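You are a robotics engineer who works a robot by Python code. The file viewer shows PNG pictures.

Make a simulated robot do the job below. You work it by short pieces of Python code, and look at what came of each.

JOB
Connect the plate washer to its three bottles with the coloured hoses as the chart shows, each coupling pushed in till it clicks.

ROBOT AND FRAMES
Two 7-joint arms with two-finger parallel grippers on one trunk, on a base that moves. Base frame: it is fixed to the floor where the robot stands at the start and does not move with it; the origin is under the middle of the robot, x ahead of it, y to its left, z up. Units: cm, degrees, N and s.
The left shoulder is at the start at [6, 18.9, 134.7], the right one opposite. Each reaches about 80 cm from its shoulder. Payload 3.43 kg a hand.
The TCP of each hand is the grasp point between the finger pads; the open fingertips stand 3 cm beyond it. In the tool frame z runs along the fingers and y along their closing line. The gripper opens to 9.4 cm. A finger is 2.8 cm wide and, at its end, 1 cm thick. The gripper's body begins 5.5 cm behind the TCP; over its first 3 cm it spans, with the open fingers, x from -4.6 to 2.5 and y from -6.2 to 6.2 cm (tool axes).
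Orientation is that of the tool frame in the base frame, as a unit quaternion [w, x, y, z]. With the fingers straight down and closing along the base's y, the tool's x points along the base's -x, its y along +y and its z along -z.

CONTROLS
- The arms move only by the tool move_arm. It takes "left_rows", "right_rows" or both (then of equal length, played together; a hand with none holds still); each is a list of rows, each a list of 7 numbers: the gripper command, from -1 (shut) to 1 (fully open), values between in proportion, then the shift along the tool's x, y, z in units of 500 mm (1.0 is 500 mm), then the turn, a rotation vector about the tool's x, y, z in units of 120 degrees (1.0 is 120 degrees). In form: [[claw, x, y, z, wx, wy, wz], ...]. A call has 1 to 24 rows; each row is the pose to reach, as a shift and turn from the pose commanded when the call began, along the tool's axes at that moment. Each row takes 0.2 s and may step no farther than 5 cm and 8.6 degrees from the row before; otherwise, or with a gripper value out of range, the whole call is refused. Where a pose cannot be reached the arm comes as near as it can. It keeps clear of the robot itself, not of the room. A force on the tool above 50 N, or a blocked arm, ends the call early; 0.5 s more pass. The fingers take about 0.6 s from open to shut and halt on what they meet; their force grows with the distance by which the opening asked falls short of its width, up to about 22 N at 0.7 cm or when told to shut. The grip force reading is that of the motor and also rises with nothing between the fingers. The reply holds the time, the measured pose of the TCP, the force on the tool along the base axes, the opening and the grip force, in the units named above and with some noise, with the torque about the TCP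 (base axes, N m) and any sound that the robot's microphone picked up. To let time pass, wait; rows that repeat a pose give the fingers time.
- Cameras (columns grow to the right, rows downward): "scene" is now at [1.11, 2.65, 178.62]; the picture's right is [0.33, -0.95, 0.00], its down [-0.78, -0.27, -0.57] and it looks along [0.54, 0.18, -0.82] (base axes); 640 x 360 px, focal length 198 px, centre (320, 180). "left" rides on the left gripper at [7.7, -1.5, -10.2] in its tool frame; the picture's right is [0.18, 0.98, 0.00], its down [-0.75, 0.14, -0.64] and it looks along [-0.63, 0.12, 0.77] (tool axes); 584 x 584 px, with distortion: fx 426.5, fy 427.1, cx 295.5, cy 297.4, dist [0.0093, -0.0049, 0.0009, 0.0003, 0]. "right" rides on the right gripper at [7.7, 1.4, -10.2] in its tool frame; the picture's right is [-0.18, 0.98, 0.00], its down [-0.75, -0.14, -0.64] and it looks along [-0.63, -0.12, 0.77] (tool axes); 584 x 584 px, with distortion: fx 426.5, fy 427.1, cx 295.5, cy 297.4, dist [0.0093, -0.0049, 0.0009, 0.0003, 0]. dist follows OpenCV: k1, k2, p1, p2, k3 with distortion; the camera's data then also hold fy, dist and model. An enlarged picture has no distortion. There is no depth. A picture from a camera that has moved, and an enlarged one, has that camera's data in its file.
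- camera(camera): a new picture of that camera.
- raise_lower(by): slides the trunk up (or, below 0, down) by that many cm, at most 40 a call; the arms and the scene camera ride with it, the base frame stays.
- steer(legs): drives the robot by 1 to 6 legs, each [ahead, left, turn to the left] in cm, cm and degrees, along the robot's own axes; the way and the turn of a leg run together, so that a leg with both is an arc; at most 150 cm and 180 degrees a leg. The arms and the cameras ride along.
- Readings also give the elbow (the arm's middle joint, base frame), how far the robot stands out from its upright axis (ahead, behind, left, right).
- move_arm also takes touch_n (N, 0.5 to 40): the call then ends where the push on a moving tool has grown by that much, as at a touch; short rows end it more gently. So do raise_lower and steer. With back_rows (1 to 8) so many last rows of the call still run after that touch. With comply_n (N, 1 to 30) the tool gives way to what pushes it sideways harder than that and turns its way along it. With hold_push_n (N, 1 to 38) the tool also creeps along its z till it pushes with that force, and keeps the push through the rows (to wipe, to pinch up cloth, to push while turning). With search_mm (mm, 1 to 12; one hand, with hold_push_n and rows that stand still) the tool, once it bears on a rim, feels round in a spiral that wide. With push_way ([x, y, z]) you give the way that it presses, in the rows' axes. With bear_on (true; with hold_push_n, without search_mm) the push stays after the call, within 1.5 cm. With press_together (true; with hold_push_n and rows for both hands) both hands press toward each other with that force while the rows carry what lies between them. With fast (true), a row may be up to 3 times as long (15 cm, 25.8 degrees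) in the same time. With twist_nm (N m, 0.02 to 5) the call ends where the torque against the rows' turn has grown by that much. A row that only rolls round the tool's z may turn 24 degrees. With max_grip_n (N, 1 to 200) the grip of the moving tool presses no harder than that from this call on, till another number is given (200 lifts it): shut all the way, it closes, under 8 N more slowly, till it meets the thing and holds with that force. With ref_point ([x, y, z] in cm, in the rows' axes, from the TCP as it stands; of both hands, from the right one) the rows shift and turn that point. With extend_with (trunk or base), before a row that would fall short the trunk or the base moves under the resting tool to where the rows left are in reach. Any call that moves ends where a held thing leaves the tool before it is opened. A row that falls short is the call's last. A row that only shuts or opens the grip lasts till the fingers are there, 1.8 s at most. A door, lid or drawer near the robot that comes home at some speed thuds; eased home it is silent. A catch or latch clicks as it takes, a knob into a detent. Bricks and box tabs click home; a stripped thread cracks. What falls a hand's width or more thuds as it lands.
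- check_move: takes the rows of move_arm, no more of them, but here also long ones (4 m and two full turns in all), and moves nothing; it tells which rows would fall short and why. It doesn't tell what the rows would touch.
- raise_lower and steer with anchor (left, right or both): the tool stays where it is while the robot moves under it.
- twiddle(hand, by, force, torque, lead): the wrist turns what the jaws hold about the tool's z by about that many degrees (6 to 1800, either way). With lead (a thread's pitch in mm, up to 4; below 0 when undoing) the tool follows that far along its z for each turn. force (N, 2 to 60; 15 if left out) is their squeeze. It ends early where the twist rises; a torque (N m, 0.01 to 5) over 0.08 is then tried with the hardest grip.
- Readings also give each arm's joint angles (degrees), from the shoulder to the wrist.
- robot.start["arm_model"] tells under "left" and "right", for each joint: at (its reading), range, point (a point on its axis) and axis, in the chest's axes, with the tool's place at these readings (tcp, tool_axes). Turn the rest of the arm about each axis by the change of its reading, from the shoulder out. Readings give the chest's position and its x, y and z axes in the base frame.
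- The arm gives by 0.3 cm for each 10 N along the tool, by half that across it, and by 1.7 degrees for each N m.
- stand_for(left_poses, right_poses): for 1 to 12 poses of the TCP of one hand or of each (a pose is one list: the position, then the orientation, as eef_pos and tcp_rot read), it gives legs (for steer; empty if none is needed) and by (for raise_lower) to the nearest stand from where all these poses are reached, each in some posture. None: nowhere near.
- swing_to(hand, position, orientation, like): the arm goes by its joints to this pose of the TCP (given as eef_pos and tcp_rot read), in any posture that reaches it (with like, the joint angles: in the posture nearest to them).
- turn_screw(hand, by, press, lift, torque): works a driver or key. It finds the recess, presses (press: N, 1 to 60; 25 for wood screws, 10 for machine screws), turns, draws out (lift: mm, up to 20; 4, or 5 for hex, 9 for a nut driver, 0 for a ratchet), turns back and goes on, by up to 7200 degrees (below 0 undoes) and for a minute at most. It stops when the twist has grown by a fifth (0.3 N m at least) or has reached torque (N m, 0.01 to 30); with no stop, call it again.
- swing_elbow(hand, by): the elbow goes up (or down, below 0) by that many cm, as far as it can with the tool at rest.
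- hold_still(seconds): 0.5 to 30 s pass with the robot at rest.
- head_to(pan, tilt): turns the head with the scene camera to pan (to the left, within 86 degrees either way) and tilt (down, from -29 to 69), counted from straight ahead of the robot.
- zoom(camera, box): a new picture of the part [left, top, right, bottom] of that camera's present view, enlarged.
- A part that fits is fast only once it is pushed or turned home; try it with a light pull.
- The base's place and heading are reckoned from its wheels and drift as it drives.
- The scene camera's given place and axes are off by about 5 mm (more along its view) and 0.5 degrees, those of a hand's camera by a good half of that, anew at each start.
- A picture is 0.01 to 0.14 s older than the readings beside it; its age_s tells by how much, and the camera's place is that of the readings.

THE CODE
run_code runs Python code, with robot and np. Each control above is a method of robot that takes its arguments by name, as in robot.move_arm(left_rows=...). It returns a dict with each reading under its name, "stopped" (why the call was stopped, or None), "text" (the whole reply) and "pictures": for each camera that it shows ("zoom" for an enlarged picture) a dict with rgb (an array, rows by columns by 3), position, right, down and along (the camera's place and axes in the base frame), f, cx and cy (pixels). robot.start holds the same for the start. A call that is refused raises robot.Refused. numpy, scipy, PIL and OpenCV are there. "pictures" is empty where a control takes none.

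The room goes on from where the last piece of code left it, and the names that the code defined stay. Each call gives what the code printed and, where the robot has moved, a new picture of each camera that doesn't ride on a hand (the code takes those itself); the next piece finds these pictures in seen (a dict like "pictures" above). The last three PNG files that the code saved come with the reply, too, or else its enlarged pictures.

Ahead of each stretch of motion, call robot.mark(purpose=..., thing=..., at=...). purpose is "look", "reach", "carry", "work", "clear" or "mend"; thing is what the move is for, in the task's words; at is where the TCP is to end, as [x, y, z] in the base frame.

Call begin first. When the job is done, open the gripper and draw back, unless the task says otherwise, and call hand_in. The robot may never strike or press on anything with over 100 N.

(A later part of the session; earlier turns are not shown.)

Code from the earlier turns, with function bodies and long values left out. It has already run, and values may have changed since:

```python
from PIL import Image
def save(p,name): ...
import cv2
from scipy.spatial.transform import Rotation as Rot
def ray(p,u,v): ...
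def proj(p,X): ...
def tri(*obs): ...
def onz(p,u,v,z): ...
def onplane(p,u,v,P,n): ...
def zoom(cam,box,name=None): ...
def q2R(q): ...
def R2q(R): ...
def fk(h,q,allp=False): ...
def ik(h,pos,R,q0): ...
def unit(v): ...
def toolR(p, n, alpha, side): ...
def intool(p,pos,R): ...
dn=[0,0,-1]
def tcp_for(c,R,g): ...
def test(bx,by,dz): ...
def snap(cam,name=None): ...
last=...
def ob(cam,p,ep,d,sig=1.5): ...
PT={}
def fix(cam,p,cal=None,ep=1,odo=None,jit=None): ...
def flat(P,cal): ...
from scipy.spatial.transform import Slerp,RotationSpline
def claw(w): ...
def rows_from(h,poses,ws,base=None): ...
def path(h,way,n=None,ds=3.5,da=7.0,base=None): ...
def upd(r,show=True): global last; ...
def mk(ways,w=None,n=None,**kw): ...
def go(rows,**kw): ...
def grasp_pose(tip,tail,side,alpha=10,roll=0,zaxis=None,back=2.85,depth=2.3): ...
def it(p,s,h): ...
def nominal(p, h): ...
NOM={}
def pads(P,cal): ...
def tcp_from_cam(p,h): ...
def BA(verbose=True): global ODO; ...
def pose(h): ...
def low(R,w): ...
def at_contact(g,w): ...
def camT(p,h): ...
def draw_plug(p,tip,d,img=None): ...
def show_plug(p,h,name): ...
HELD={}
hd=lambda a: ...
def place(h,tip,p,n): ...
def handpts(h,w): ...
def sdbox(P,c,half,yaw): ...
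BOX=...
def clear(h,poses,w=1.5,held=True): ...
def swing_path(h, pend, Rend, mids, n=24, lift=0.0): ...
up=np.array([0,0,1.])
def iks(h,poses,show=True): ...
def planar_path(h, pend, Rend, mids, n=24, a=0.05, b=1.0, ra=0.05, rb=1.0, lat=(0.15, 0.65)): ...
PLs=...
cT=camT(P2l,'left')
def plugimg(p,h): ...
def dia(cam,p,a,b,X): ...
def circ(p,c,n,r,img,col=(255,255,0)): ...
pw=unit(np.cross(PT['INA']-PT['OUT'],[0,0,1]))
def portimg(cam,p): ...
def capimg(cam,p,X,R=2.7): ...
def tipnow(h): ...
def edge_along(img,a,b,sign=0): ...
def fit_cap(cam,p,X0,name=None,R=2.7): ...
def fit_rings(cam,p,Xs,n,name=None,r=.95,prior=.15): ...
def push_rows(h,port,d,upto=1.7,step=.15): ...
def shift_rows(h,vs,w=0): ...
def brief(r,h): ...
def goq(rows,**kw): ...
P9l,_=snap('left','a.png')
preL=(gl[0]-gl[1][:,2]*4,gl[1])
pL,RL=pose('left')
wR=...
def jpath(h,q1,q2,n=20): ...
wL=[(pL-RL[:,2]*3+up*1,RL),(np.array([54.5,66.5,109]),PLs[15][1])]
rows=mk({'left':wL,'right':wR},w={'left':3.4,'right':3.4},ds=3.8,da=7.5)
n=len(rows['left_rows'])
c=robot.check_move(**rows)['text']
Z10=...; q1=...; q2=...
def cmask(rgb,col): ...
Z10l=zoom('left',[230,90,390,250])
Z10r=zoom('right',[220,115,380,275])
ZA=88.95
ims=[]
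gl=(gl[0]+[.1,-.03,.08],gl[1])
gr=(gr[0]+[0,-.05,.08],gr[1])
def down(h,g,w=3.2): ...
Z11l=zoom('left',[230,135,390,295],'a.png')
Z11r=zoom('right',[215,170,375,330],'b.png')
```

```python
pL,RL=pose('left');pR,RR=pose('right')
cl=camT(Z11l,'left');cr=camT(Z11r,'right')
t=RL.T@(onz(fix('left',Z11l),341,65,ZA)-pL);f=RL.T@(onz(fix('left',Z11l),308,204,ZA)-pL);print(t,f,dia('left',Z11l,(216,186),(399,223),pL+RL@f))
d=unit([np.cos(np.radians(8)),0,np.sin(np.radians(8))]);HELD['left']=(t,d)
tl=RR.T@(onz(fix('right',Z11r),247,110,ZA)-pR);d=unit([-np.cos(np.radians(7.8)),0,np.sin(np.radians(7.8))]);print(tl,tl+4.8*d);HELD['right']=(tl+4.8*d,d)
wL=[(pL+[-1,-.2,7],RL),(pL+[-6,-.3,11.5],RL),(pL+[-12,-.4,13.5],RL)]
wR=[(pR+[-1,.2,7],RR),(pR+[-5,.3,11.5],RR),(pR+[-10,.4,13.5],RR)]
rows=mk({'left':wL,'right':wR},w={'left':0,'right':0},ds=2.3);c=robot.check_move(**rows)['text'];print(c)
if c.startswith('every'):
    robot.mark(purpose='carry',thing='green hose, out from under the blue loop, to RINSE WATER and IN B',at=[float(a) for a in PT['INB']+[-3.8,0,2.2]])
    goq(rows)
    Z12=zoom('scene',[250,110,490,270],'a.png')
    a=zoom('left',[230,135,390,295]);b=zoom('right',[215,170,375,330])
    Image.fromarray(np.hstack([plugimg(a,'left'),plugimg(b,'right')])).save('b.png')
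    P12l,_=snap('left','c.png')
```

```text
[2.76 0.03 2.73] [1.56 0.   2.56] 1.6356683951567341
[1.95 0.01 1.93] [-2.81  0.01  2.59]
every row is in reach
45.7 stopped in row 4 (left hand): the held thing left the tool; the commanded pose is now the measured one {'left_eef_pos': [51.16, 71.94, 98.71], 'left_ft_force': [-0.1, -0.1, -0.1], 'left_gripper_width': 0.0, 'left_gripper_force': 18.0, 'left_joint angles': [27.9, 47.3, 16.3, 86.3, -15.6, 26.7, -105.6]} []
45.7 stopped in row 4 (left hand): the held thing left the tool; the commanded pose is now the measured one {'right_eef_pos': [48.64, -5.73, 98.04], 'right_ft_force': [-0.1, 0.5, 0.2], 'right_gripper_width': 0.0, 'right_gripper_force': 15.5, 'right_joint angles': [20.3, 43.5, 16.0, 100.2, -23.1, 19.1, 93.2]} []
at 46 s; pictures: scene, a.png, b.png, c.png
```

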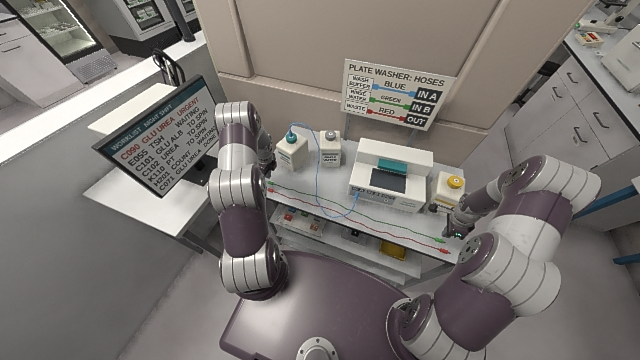

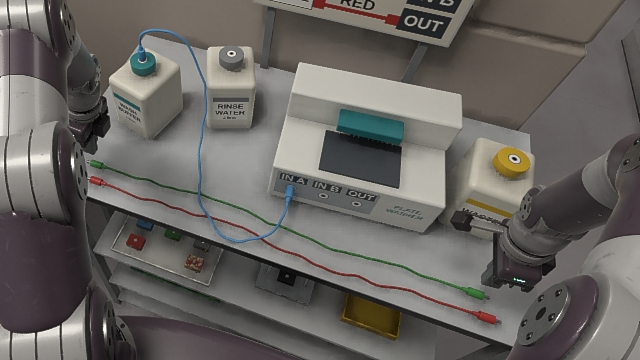

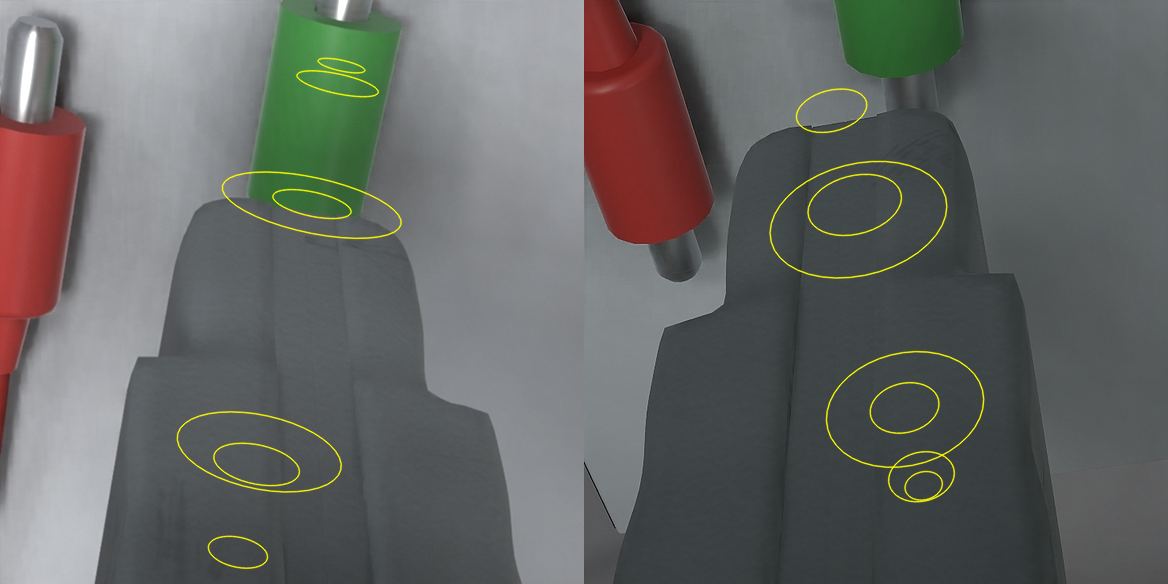

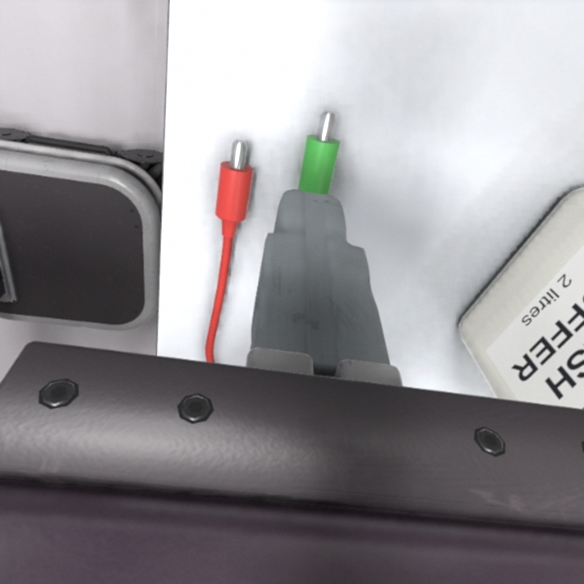

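```python
print(last['text']);print(np.array(rows['left_rows'])[:5]*[1,50,50,50,120,120,120]);print(np.array(rows['right_rows'])[:5]*[1,50,50,50,120,120,120])
P12r,_=snap('right','c.png')
Z12l=zoom('left',[240,90,400,250]);Z12r=zoom('right',[220,70,380,230])
ims=[]
for h,p,k in(('left',Z12l,'Lgrn'),('right',Z12r,'Rgrn')):
    q=fix(h,p);ims.append(draw_plug(q,PT[k+'_tip'],unit(PT[k+'_tip']-PT[k+'_tail'])))
Image.fromarray(np.hstack(ims)).save('a.png')
Image.fromarray(cv2.resize(np.vstack([Z10['rgb'][130:330,70:520],Z12['rgb'][130:330,70:520]]),None,fx=2.5,fy=2.5,interpolation=cv2.INTER_CUBIC)).save('b.png')
```

```text
time: 45.7
left_eef_pos: [51.16, 71.94, 98.71]
left_tcp_rot: [-0.048, 0.715, 0.696, 0.052]
left_ft_force: [-0.1, -0.1, -0.1]
left_torque: [0.01, -0.01, 0.0]
left_gripper_width: 0.0
left_gripper_force: 18.0
left_joint angles: [27.9, 47.3, 16.3, 86.3, -15.6, 26.7, -105.6]
left_elbow: [36.2, 61.32, 140.88]
right_eef_pos: [48.64, -5.73, 98.04]
right_tcp_rot: [0.047, 0.716, 0.695, -0.049]
right_ft_force: [-0.1, 0.5, 0.2]
right_torque: [-0.01, 0.04, -0.05]
right_gripper_width: 0.0
right_gripper_force: 15.5
right_joint angles: [20.3, 43.5, 16.0, 100.2, -23.1, 19.1, 93.2]
right_elbow: [36.69, 1.67, 142.7]
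left joints allow a turn about the tool's z of: [60.0, -280.0]
right joints allow a turn about the tool's z of: [80.0, -260.0]
trunk travel left (down, up): [-83.2, 15.8]
robot x, y, heading: [5.81, 29.55, -0.2]
stands out: [50.0, 24.0, 51.2, 39.0]
chest position: [6.04, 29.78, 125.9]
chest axes: [[1.0, -0.0019, -0.0014], [0.0019, 1.0, -0.0001], [0.0014, 0.0001, 1.0]]
head pan, tilt: [19.0, 55.2]
stopped in row 4 (left hand): the held thing left the tool; the commanded pose is now the measured one
[[-1.    0.15 -0.03 -1.38  0.    0.    0.  ]
 [-1.    0.41 -0.27 -3.73  0.    0.    0.  ]
 [-1.    0.63 -0.67 -5.82  0.    0.    0.  ]
 [-1.    0.83 -1.28 -7.65  0.    0.    0.  ]
 [-1.    0.99 -2.76 -9.33  0.    0.    0.  ]]
[[-1.   -0.13 -0.04 -1.24 -0.    0.    0.  ]
 [-1.   -0.37 -0.25 -3.37 -0.    0.    0.  ]
 [-1.   -0.59 -0.6  -5.34 -0.    0.    0.  ]
 [-1.   -0.81 -1.07 -7.14 -0.    0.    0.  ]
 [-1.   -1.04 -2.09 -8.86 -0.    0.    0.  ]]
at 46 s; pictures: c.png, a.png, b.png
```

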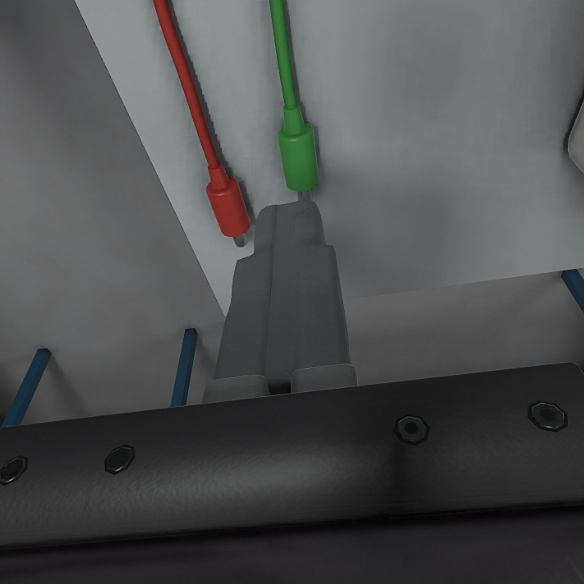

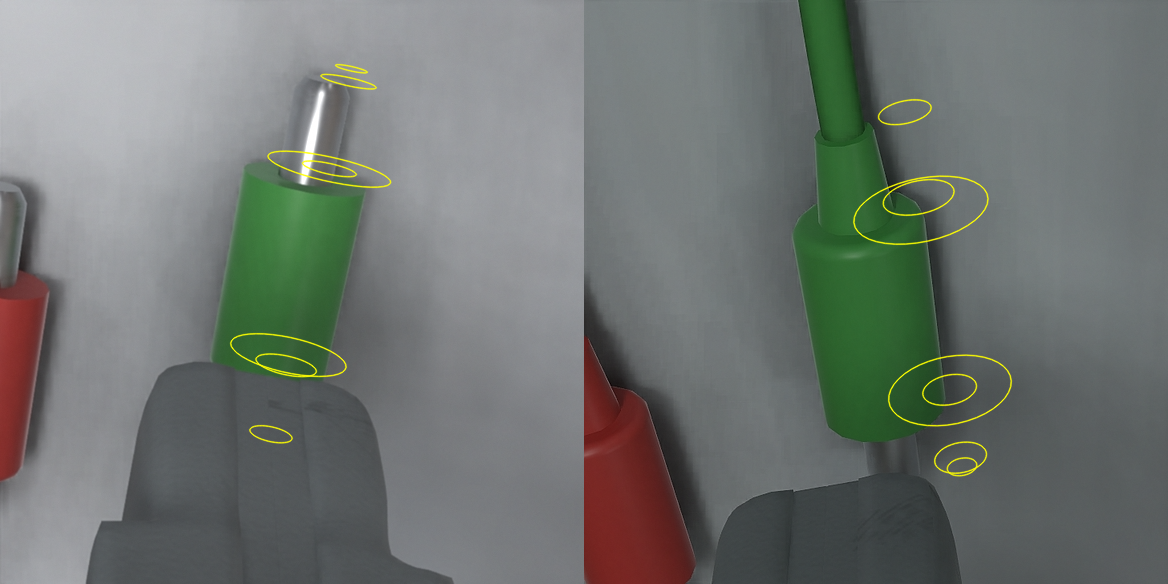

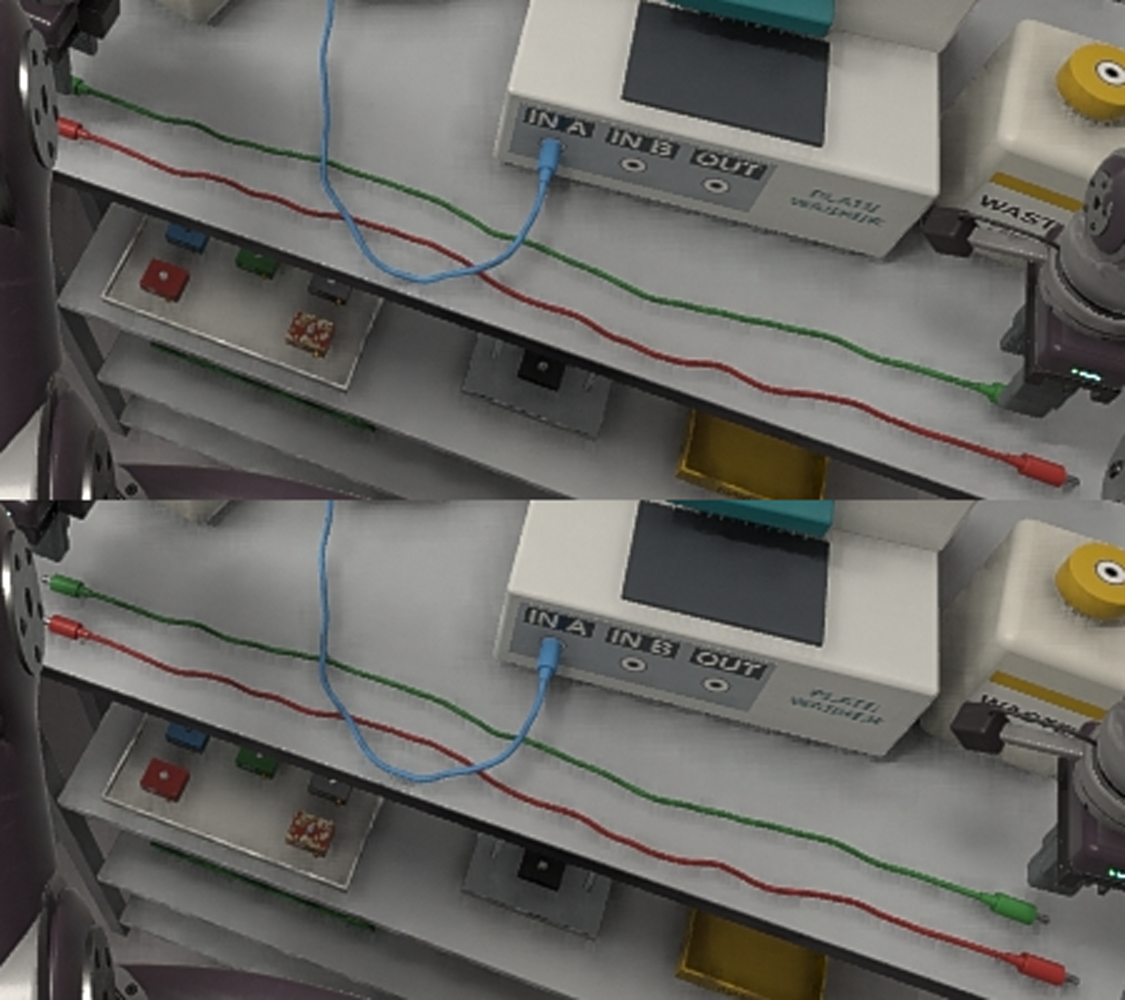

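```python
l=fix('left',Z12l);r_=fix('right',Z12r)
fL=onz(l,305,178,ZA);dL=unit(fL-onz(l,268,368,ZA));tipL=fL+1.2*dL
tR=onz(r_,261,133,ZA);dR=unit(onz(r_,302,407,ZA)-tR);tipR=tR+4.82*dR
print(tipL,dL,tipR,dR)
Image.fromarray(np.hstack([draw_plug(l,tipL,dL),draw_plug(r_,tipR,dR)])).save('a.png')
gl=at_contact(grasp_pose(tipL,tipL-dL,1,alpha=4,back=2.88),3.0);gr=at_contact(grasp_pose(tipR,tipR-dR,-1,alpha=4,back=2.92),3.0);print(gl[0],gr[0])
```

```text
[52.17 75.18 88.95] [0.01 1.   0.  ] [48.51 -8.88 88.95] [-0.07 -1.    0.  ]
[52.13 72.15 91.09] [48.73 -5.82 91.09]
at 46 s; pictures: a.png
```

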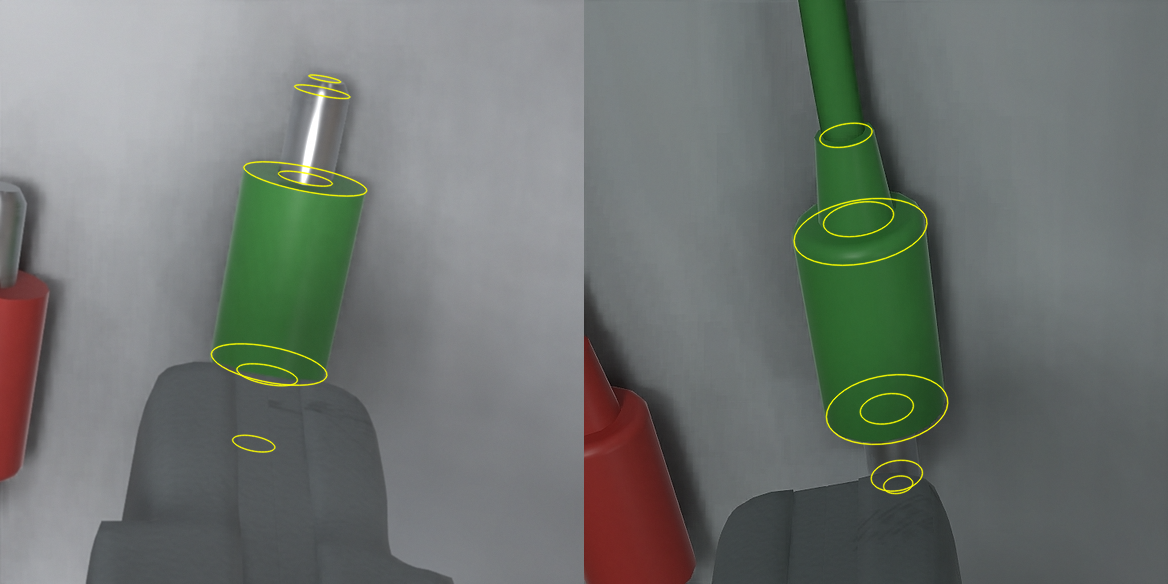

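```python
def down2(h,g,w,ds=(5.8,4.6,3.4,2.2,1.1,.4,.05)):
    p,R=g;p0,R0=pose(h);out=[]
    for i,d in enumerate(ds):
        a=min(1,(i+1)/3);q=p-R[:,2]*d;q[:2]=p0[:2]*(1-a)+q[:2]*a
        out.append((q,Slerp([0,1],Rot.from_matrix([R0,R]))(a).as_matrix()))
    return rows_from(h,out,[w]*len(out))
robot.mark(purpose='mend',thing='both couplings of the green hose, which slipped out',at=[float(a) for a in gr[0]])
goq(dict(left_rows=down2('left',gl,3.0),right_rows=down2('right',gr,3.0)))
print(pose('left')[0]-gl[0],pose('right')[0]-gr[0])
Z13l=zoom('left',[210,130,410,330],'a.png');Z13r=zoom('right',[195,130,395,330],'b.png')
```

```text
47.5 None {'left_eef_pos': [52.1, 72.22, 91.2], 'left_ft_force': [-0.5, 0.5, -0.4], 'left_gripper_width': 2.98, 'left_gripper_force': 0.1, 'left_joint angles': [29.3, 60.6, 15.7, 76.4, -8.0, 25.2, -112.7]} []
47.5 None {'right_eef_pos': [48.88, -5.87, 91.24], 'right_ft_force': [-0.3, -0.3, 0.3], 'right_gripper_width': 3.01, 'right_gripper_force': 0.0, 'right_joint angles': [22.4, 55.0, 16.6, 92.6, -15.2, 14.7, 86.5]} []
[-0.25 -0.06 -0.01] [ 0.1  -0.05  0.12]
at 48 s; pictures: scene, a.png, b.png
```

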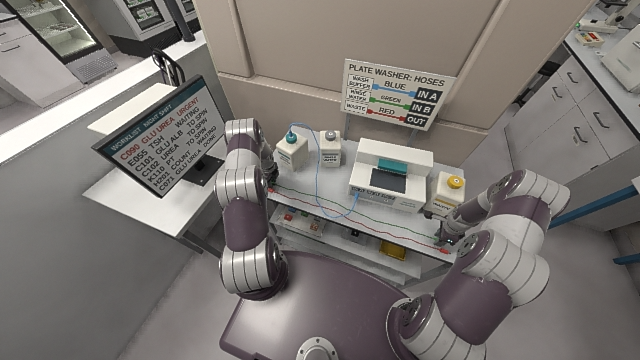

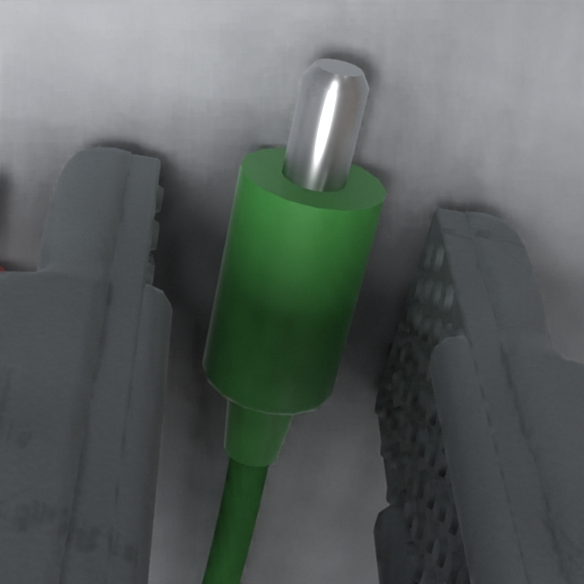

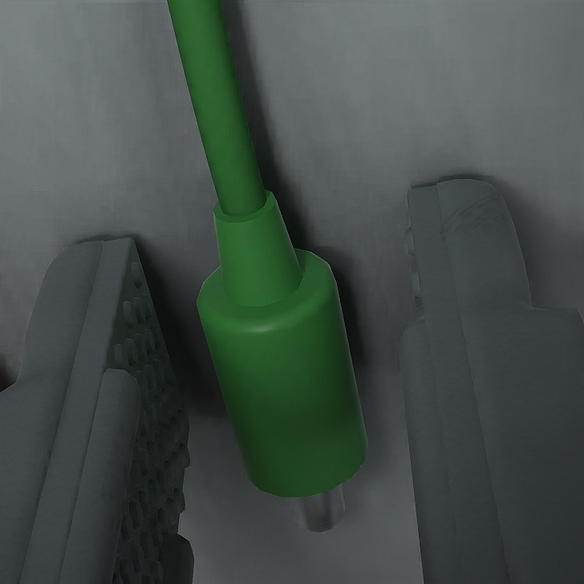

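```python
rows={**shift_rows('left',[[0,0,-.08]]*2),**shift_rows('right',[[-.03,0,-.13]]*2)}
goq(rows)
Z14l=zoom('left',[230,135,390,295],'a.png');Z14r=zoom('right',[215,170,375,330],'b.png')
print(pose('left')[0],pose('right')[0])
```

```text
48.0 None {'left_eef_pos': [52.06, 72.23, 91.12], 'left_ft_force': [0.2, -0.2, 0.8], 'left_gripper_width': 1.45, 'left_gripper_force': 21.8, 'left_joint angles': [29.3, 60.8, 15.6, 76.2, -8.1, 25.3, -112.6]} []
48.0 None {'right_eef_pos': [48.99, -5.99, 91.14], 'right_ft_force': [-0.4, -0.9, 1.6], 'right_gripper_width': 1.49, 'right_gripper_force': 21.8, 'right_joint angles': [22.3, 55.1, 16.7, 92.5, -15.4, 14.7, 86.8]} []
[51.84 72.09 91.03] [48.79 -5.76 91.17]
at 48 s; pictures: scene, a.png, b.png
```

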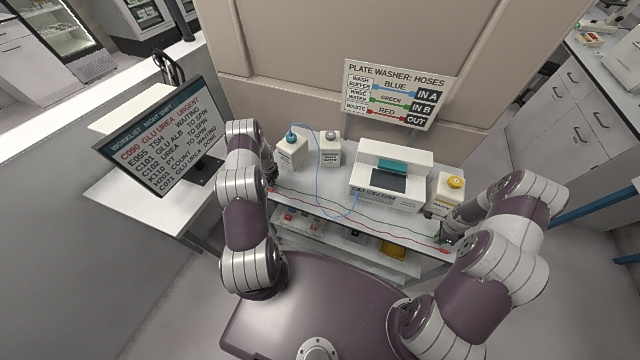

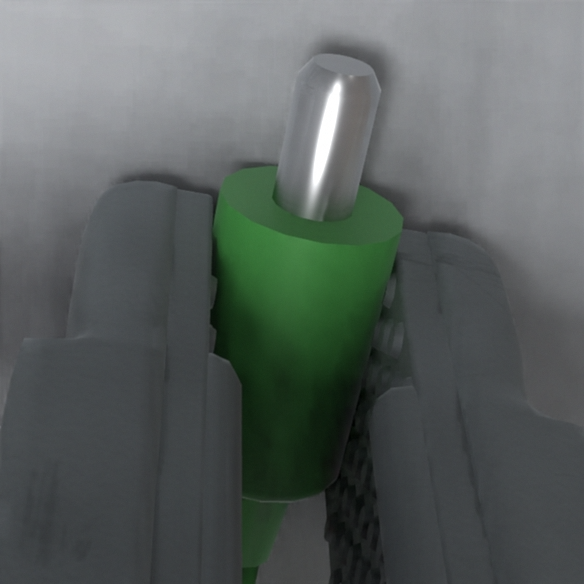

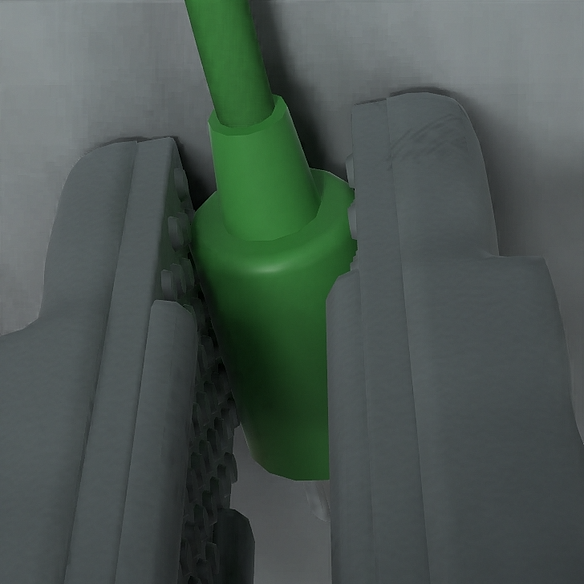

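```python
pL,RL=pose('left');pR,RR=pose('right')
t=RL.T@(onz(fix('left',Z14l),343,64,ZA)-pL);f=RL.T@(onz(fix('left',Z14l),311,205,ZA)-pL);print(t,f,dia('left',Z14l,(219,186),(404,224),pL+RL@f))
def horiz(R,s): v=R[:,0]*s;v=v.copy();v[2]=0;d=R.T@unit(v);d[1]=0;return unit(d)
HELD['left']=(t,horiz(RL,1))
tl=RR.T@(onz(fix('right',Z14r),248,115,ZA)-pR);d=horiz(RR,-1);print(tl,tl+4.8*d,d);HELD['right']=(tl+4.8*d,d)
pL0,pR0=pL.copy(),pR.copy()
wL=[(pL+[-.7,-1.3,5],RL)];wR=[(pR+[-.5,1.7,5],RR)]
robot.mark(purpose='carry',thing='green hose to RINSE WATER and IN B',at=[float(a) for a in PT['INB']+[-3.8,0,2.2]])
r=goq(mk({'left':wL,'right':wR},w={'left':0,'right':0},ds=1.2))
Z15=zoom('scene',[250,110,490,270],'a.png')
def both_plugs(name):
    a=zoom('left',[230,135,390,295]);b=zoom('right',[215,170,375,330])
    Image.fromarray(np.hstack([plugimg(a,'left'),plugimg(b,'right')])).save(name);return a,b
both_plugs('b.png');
```

```text
[ 2.93 -0.01  2.3 ] [ 1.72 -0.02  2.21] 1.6093282577384393
[ 1.82 -0.02  2.09] [-2.96 -0.02  2.45] [-1.    0.    0.07]
49.7 None {'left_eef_pos': [51.5, 70.94, 96.02], 'left_ft_force': [-0.4, -0.7, -1.1], 'left_gripper_width': 1.45, 'left_gripper_force': 22.0, 'left_joint angles': [28.2, 51.4, 16.3, 83.5, -7.8, 26.7, -112.0]} []
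49.7 None {'right_eef_pos': [48.37, -4.23, 95.97], 'right_ft_force': [0.1, -0.4, -0.2], 'right_gripper_width': 1.48, 'right_gripper_force': 22.2, 'right_joint angles': [20.3, 46.1, 16.6, 99.4, -13.5, 17.0, 86.8]} []
at 50 s; pictures: scene, a.png, b.png
```

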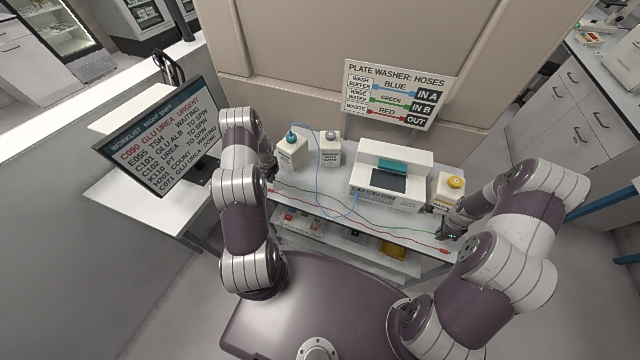

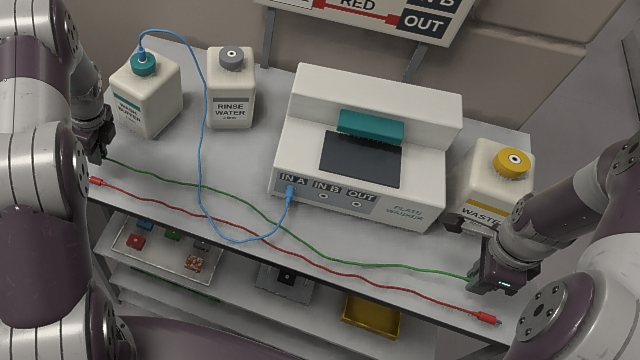

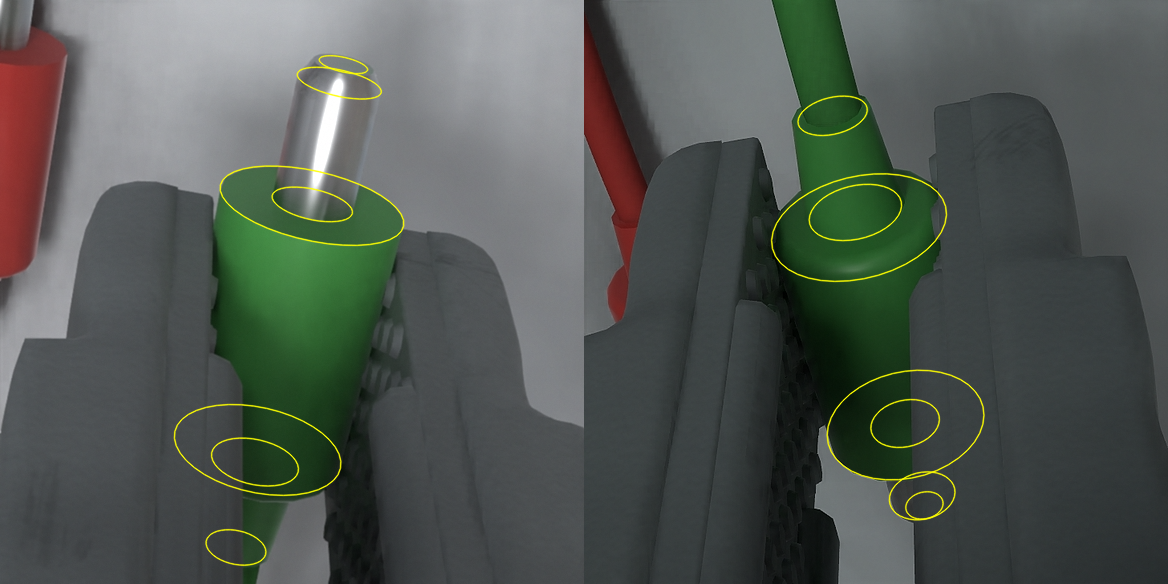

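```python
pL,RL=pose('left');pR,RR=pose('right')
Rz=lambda a:Rot.from_rotvec([0,0,np.radians(a)]).as_matrix()
wL=[(np.array([47,69.6,117]),Rz(-10)@RL)];wR=[(np.array([44.5,-2.8,112]),Rz(15)@RR)]
rows=mk({'left':wL,'right':wR},w={'left':0,'right':0},ds=1.7);c=robot.check_move(**rows)['text'];print(c)
if c.startswith('every'):
    r=goq(rows)
    Z16=zoom('scene',[230,110,510,280],'a.png');both_plugs('b.png');P16r,_=snap('right');P16l,_=snap('left')
    Image.fromarray(np.hstack([P16l['rgb'],P16r['rgb']])).save('c.png')
```

```text
every row is in reach
53.0 None {'left_eef_pos': [47.14, 69.6, 117.04], 'left_ft_force': [-0.1, 0.4, -0.1], 'left_gripper_width': 1.45, 'left_gripper_force': 22.5, 'left_joint angles': [29.7, 21.3, 9.9, 99.4, -4.3, 46.8, -127.2]} []
53.0 None {'right_eef_pos': [44.52, -2.83, 111.96], 'right_ft_force': [0.0, -0.5, 0.3], 'right_gripper_width': 1.48, 'right_gripper_force': 22.4, 'right_joint angles': [20.8, 19.6, 10.4, 115.8, -6.3, 31.9, 63.4]} []
at 55 s; pictures: scene, a.png, b.png, c.png
```

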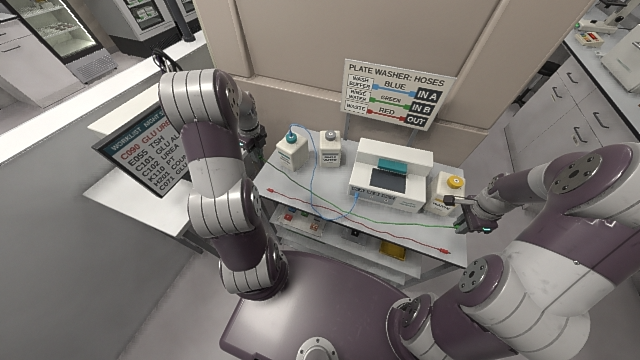

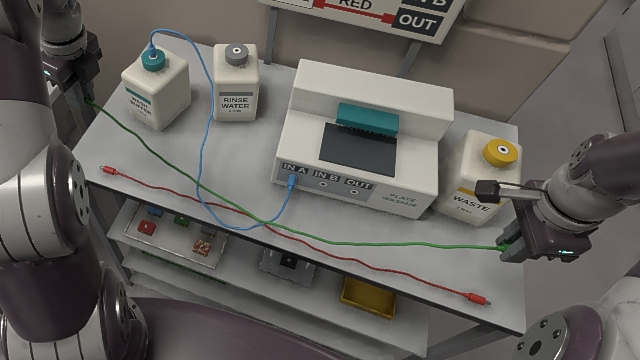

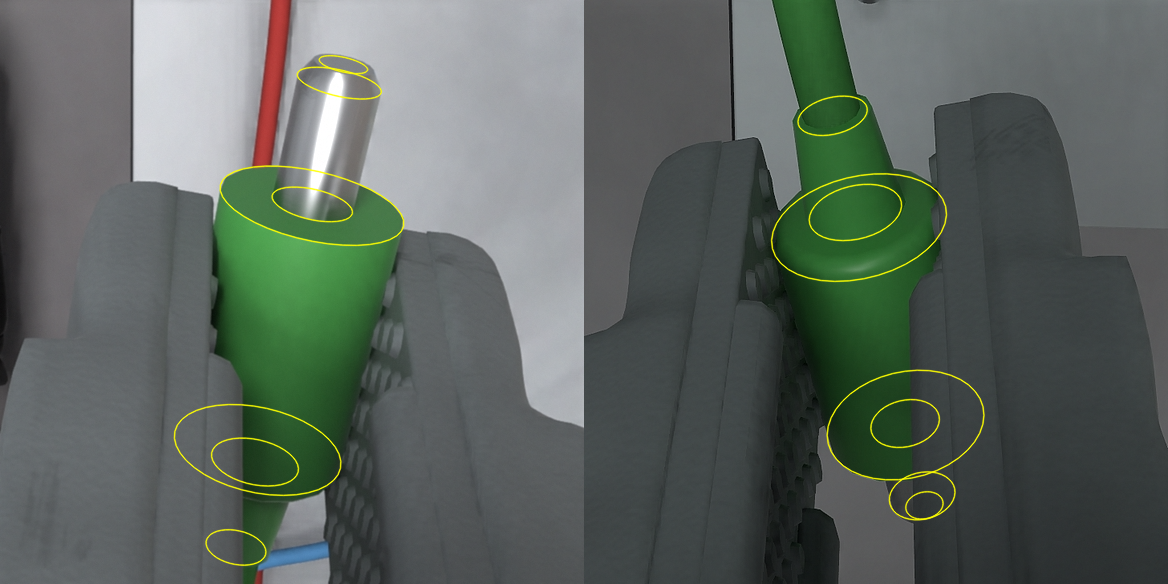

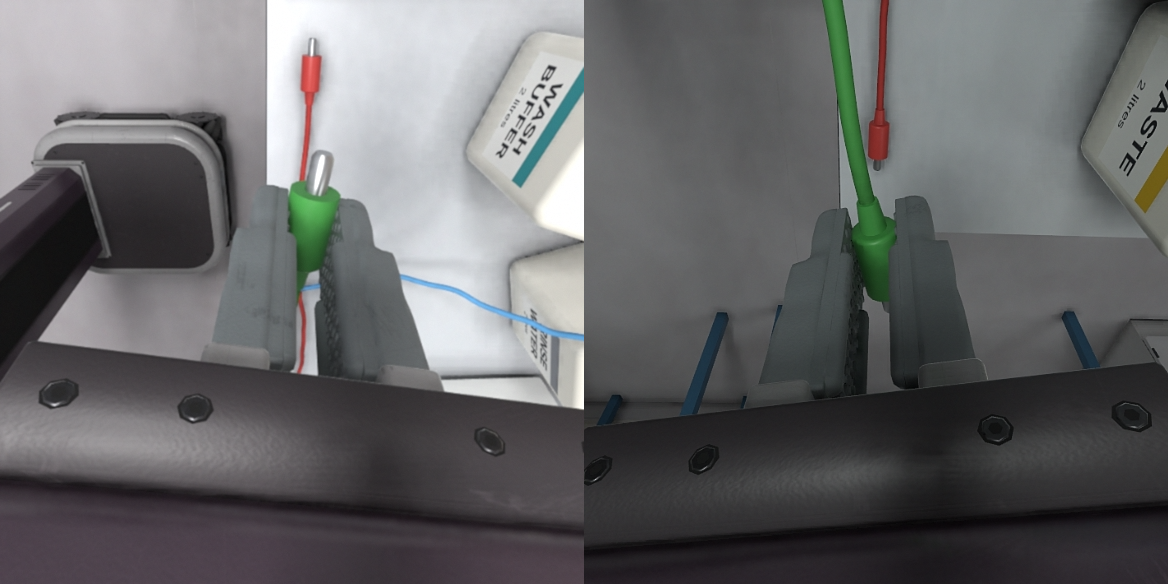

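```python
Z17=zoom('scene',[275,115,395,230],'a.png');zoom('scene',[295,185,375,230],'b.png')
def bluemask(rgb):
    f=rgb.astype(float);r,g,b=f[...,0],f[...,1],f[...,2];return (b-r>35)&(b-g>14)
from scipy.ndimage import distance_transform_edt
s=fix('scene',Z17);m=bluemask(Z17['rgb'])
views=[(fix('left',p),distance_transform_edt(~bluemask(p['rgb']))) for p in (P16l,P9l)]
for v in range(45,300,14):
    us=np.where(m[v,:330])[0];us=us[us>(235 if v<110 else 200)]
    if len(us)==0: continue
    u=np.median(us);best=[]
    for q,D in views:
        bb=(99,None)
        for z in np.arange(88,118,.2):
            X=onz(s,u,v,z);a=proj(q,X)
            if 0<=a[0]<583 and 0<=a[1]<583 and (X-q['position'])@q['along']>3:
                dd=D[int(a[1]),int(a[0])]
                if dd<bb[0]:bb=(dd,X)
        best.append(bb if bb[0]<3 else None)
    print(u,v,best)
```

```text
241.0 59 [None, (np.float64(0.0), array([ 70.74,  58.1 , 109.4 ]))]
246.5 73 [None, None]
251.0 87 [None, None]
255.0 101 [None, None]
260.0 115 [(np.float64(0.0), array([ 67.81,  54.29, 102.  ])), None]
260.0 129 [(np.float64(0.0), array([ 66.85,  53.98, 100.  ])), (np.float64(0.0), array([68.88, 54.74, 97.6 ]))]
260.0 143 [(np.float64(0.0), array([65.51, 53.53, 98.4 ])), None]
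259.0 157 [(np.float64(0.0), array([64.09, 53.22, 96.8 ])), None]
254.0 171 [(np.float64(0.0), array([62.44, 53.49, 95.2 ])), None]
251.0 185 [(np.float64(0.0), array([60.73, 53.4 , 93.8 ])), None]
248.0 199 [(np.float64(0.0), array([58.88, 53.26, 92.6 ])), None]
244.0 213 [None, None]
244.0 227 [None, None]
245.0 255 [None, None]
245.0 269 [(np.float64(0.0), array([49.03, 50.25, 89.  ])), None]
246.0 283 [None, None]
256.5 297 [None, None]
at 55 s; pictures: a.png, b.png
```

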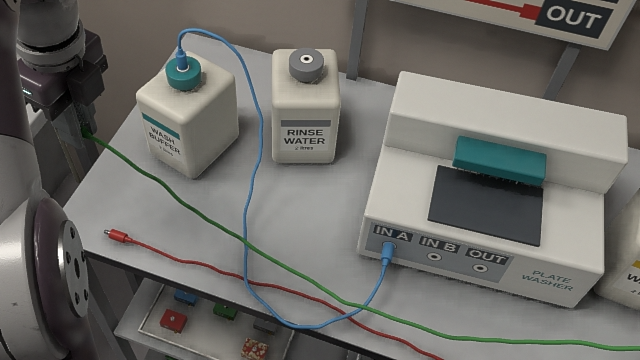

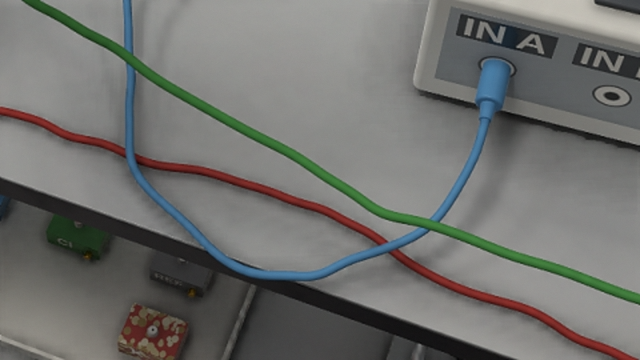

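```python
BL=np.array([[69.7,67.1,106],[69.7,67.1,111],[70,64.5,114.5],[70.3,61,113.8],[70.7,58,109.4],[67.8,54.3,102],[64,53.2,96.8],[58.9,53.3,92.6],[49,50,89]])
BLs=np.vstack([np.linspace(a,b,8) for a,b in zip(BL,BL[1:])])
def hose_clear(h,poses,H,w=1.5):
    N=NOM[h];res={}
    for i,(p,R) in enumerate(poses):
        Q=(H-p)@R
        for k,(c,hf) in dict(finger=([0,0,-1.3],[1.4,w/2+1.5,4.3]),body=([-1,0,-9.3],[3.6,5.8,3.8]),cam=(N['position']-N['along']*1.1,[2.5,2.2,2.5]),wrist=([0,0,-20],[4,4,7])).items():
            m=sdbox(Q,c,hf,0).min()
            if m<res.get(k,(6,0))[0]:res[k]=(round(float(m),1),i)
    print('hose',h,res)
pL,RL=pose('left');pR,RR=pose('right');ch=np.array(last['chest position'])
eL=place('left',PT['rinse']+up*2,dn,hd(16));eR=place('right',PT['INB']-pw*.7,pw,dn)
wR=[(np.array([48.5,17,103]),Rz(-15)@eR[1]),(eR[0]-pw*1.6+up*1.2+[0,-.5,0],eR[1]),eR]
q0=np.array(last['left_joint angles']);qm=np.array([20,24,16,100,-2,18,-95.]);pm,Rm=fk('left',qm);pm=pm+ch;print(pm)
wL=[(pm,Rm)]
rows=mk({'left':wL,'right':wR},w={'left':0,'right':0},ds=2.2,da=6);n=len(rows['left_rows']);print(n,robot.check_move(**rows)['text'])
clear('right',path('right',wR,n=n,ds=2.2,da=6));clear('left',path('left',wL,n=n));hose_clear('left',path('left',wL,n=n),BLs)
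for seed in([-5,45,25,90,25,-75,-8],[-5,35,50,70,25,-65,-8]):
    q2,e=ik('left',eL[0]-ch,eL[1],seed);print(q2,e)
    J=jpath('left',qm,q2);clear('left',J);hose_clear('left',J,BLs);print(np.array([p+R@HELD['left'][0] for p,R in J[1::3]]))
```

```text
[ 56.18  64.64 112.92]
18 every row is in reach
right {('plug', 'washer'): (0.4, 17), ('finger', 'washer'): (1.9, 17), ('body', 'washer'): (2.0, 17)}
left {}
hose left {}
[ -5.75  55.43  20.17  79.11  24.6  -62.59 -10.2 ] 0.0012850989377429449
left {('finger', 'rinsecap'): (1.6, 13), ('plug', 'rinsecap'): (1.6, 16)}
hose left {'finger': (-1.1, 8), 'body': (2.8, 13), 'cam': (3.9, 16)}
[[ 58.17  67.06 110.48]
 [ 63.45  64.58 109.3 ]
 [ 68.01  61.83 108.42]
 [ 71.78  58.92 107.86]
 [ 74.68  55.96 107.61]
 [ 76.62  53.01 107.68]
 [ 77.5   50.13 108.04]]
[ -5.75  45.24  43.27  60.86  25.9  -57.75 -12.83] 0.0013141696236123128
left {('finger', 'rinsecap'): (1.6, 13), ('plug', 'rinsecap'): (1.6, 16)}
hose left {'finger': (-1.4, 8), 'body': (2.5, 13), 'cam': (3.7, 16)}
[[ 58.25  67.08 110.49]
 [ 63.73  64.63 109.32]
 [ 68.42  61.86 108.45]
 [ 72.23  58.9  107.88]
 [ 75.07  55.89 107.62]
 [ 76.85  52.93 107.68]
 [ 77.5   50.13 108.04]]
at 55 s; pictures: scene
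```

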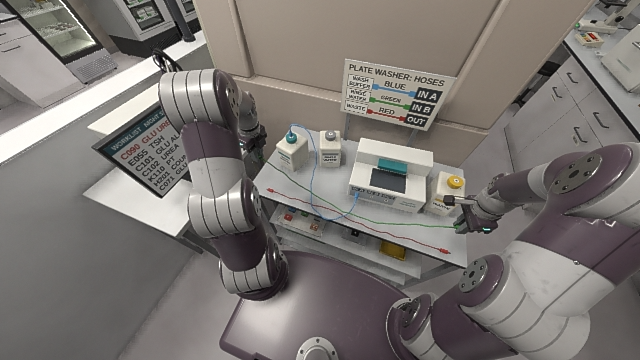

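```python
qm=np.array([14,16,12,110,-2,18,-95.]);pm,Rm=fk('left',qm);pm=pm+ch;print(pm)
tilt=Rot.from_rotvec(np.cross(up,hd(16))*np.radians(18)).as_matrix()
vL=(eL[0]-hd(16)*7+up*1.5,tilt@eL[1]);print(vL[0],proj(cT,vL[1].T@(PT['rinse']-vL[0])),(vL[0]+vL[1]@cT['position']))
wL=[(pm,Rm)];wR=[(np.array([47.5,14,103.5]),Rz(-25)@eR[1])]
rows=mk({'left':wL,'right':wR},w={'left':0,'right':0},ds=2.2,da=6);n=len(rows['left_rows']);c=robot.check_move(**rows)['text'];print(n,c)
q2,e=ik('left',vL[0]-ch,vL[1],[-5,40,22,95,25,-55,-8]);print(q2,e)
J=jpath('left',qm,q2);clear('left',J);hose_clear('left',J,BLs);print(np.array([p+R@HELD['left'][0] for p,R in J[1::3]]))
```

```text
[ 54.6   59.17 117.11]
[ 68.77  47.64 112.62] [313.61  84.78] [ 57.49  42.64 109.44]
11 every row is in reach
[ -8.76  37.77  20.77  98.31  31.77 -47.41 -12.84] 0.0015100765231815297
left {}
hose left {'finger': (5.5, 11)}
[[ 56.34  61.43 114.7 ]
 [ 59.78  58.75 113.35]
 [ 62.75  56.15 112.14]
 [ 65.25  53.7  111.08]
 [ 67.27  51.49 110.19]
 [ 68.79  49.55 109.5 ]
 [ 69.76  47.91 109.04]]
at 55 s; pictures: scene
```

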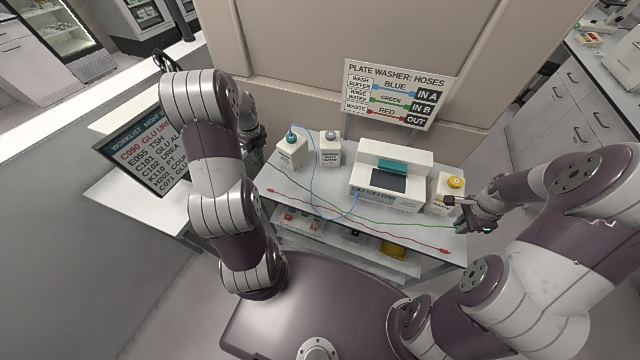

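```python
robot.mark(purpose='carry',thing='green hose to RINSE WATER and IN B',at=[float(a) for a in eL[0]])
r=goq(rows)
def swing(h,e,seed,w=1.5,need=2):
    q1=np.array(last[h+'_joint angles']);q2,err=ik(h,e[0]-np.array(last['chest position']),e[1],seed)
    J=jpath(h,q1,q2);hp=np.vstack(list(handpts(h,w).values()))
    m=min(sdbox(hp@R.T+p,*x).min() for p,R in J for x in BOX.values());print('min clearance',m,q2);hose_clear(h,J,BLs)
    if m>need:
        r=robot.swing_to(hand=h,position=[float(a) for a in e[0]],orientation=[float(a) for a in R2q(e[1])],like=[float(a) for a in q2]);upd(r,False);brief(r,h);return r
if r['stopped'] is None and r['left_gripper_width']>1.3 and abs(r['left_joint angles'][4])<40:
    swing('left',vL,q2)
Z18=zoom('scene',[250,110,490,270],'a.png');both_plugs('b.png');P18r,_=snap('right');P18l,_=snap('left')
Image.fromarray(np.hstack([P18l['rgb'],P18r['rgb']])).save('c.png')
```

```text
57.6 None {'left_eef_pos': [54.57, 59.12, 117.01], 'left_ft_force': [1.1, 0.0, 0.2], 'left_gripper_width': 1.45, 'left_gripper_force': 22.1, 'left_joint angles': [13.9, 13.6, 15.6, 108.3, -1.7, 18.5, -95.2]} []
57.6 None {'right_eef_pos': [47.66, 13.85, 103.52], 'right_ft_force': [-0.5, 0.0, -1.2], 'right_gripper_width': 1.48, 'right_gripper_force': 21.7, 'right_joint angles': [-6.3, 29.5, 17.0, 113.2, -7.4, 16.8, 36.5]} []
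min clearance 5.440947511810685 [ -8.83  37.74  20.78  98.36  31.84 -47.45 -12.85]
hose left {'finger': (5.6, 11)}
Traceback (most recent call last):
  File "code50", line 10, in <module>
    swing('left',vL,q2)
    ~~~~~^^^^^^^^^^^^^^
  File "code50", line 8, in swing
    r=robot.swing_to(hand=h,position=[float(a) for a in e[0]],orientation=[float(a) for a in R2q(e[1])],like=[float(a) for a in q2]);upd(r,False);brief(r,h);return r
Refused: it found no way there; nothing moved
at 58 s; pictures: scene
```

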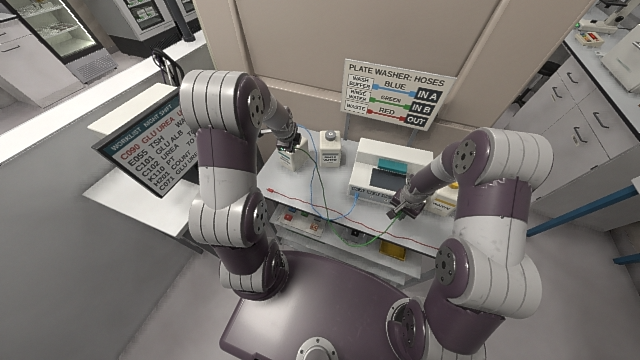

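```python
Z18=zoom('scene',[250,110,490,270],'a.png');both_plugs('b.png')
q1=np.array(last['left_joint angles']);pL,RL=pose('left')
for n in (14,15,16,17):
  for lat in ((.05,.45),(.1,.55)):
    P_=planar_path('left',*vL,[(.5,(pL+vL[0])/2+[-.5,-.5,0])],n=n,a=0,b=1,ra=0,rb=1,lat=lat)
    try: print(n,lat,robot.check_move(left_rows=rows_from('left',P_,[0]*n))['text'][:220])
    except robot.Refused as e: print(n,lat,e)
iks('left',P_);clear('left',P_);hose_clear('left',P_,BLs)
```

```text
14 (0.05, 0.45) every row is in reach
14 (0.1, 0.55) every row is in reach
15 (0.05, 0.45) every row is in reach
15 (0.1, 0.55) every row is in reach
16 (0.05, 0.45) every row is in reach
16 (0.1, 0.55) every row is in reach
17 (0.05, 0.45) every row is in reach
17 (0.1, 0.55) every row is in reach
1 [ 13.  14.  16. 108.  -0.  16. -93.] 0.0 [ 54.9   58.63 116.89]
2 [ 12.  14.  17. 109.   1.  12. -88.] 0.0 [ 55.68  57.8  116.62]
3 [ 11.  14.  18. 109.   2.   8. -82.] 0.0 [ 56.48  56.99 116.34]
4 [ 10.  15.  19. 110.   4.   4. -77.] 0.0 [ 57.3   56.2  116.06]
5 [  9.  12.  25. 106.  10.   1. -76.] 0.02 [ 58.13  55.42 115.79]
6 [  8.  13.  25. 107.  -2.  -3. -58.] 0.04 [ 58.98  54.66 115.51]
7 [  7.  14.  25. 107.  -2.  -7. -51.] 0.0 [ 59.84  53.91 115.23]
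8 [  6.  15.  26. 106.  -1. -11. -45.] 0.0 [ 60.72  53.18 114.96]
9 [  5.  16.  27. 105.  -1. -15. -39.] 0.0 [ 61.61  52.47 114.68]
10 [  3.  18.  28. 105.   6. -19. -39.] 0.0 [ 62.52  51.78 114.41]
11 [  1.  20.  28. 104.  13. -24. -39.] 0.0 [ 63.44  51.09 114.13]
12 [ -1.  22.  29. 102.  18. -28. -36.] 0.0 [ 64.38  50.43 113.85]
13 [ -3.  24.  30. 100.  22. -32. -32.] 0.0 [ 65.34  49.77 113.58]
14 [ -5.  26.  31.  98.  26. -36. -28.] 0.0 [ 66.32  49.13 113.3 ]
15 [ -7.  28.  31.  95.  29. -40. -23.] 0.0 [ 67.31  48.51 113.02]
16 [ -8.  31.  32.  92.  32. -44. -17.] 0.0 [ 68.31  47.9  112.75]
17 [ -9.  32.  32.  91.  33. -46. -14.] 0.0 [ 68.77  47.64 112.62]
left {}
hose left {}
at 58 s; pictures: scene, a.png, b.png
```

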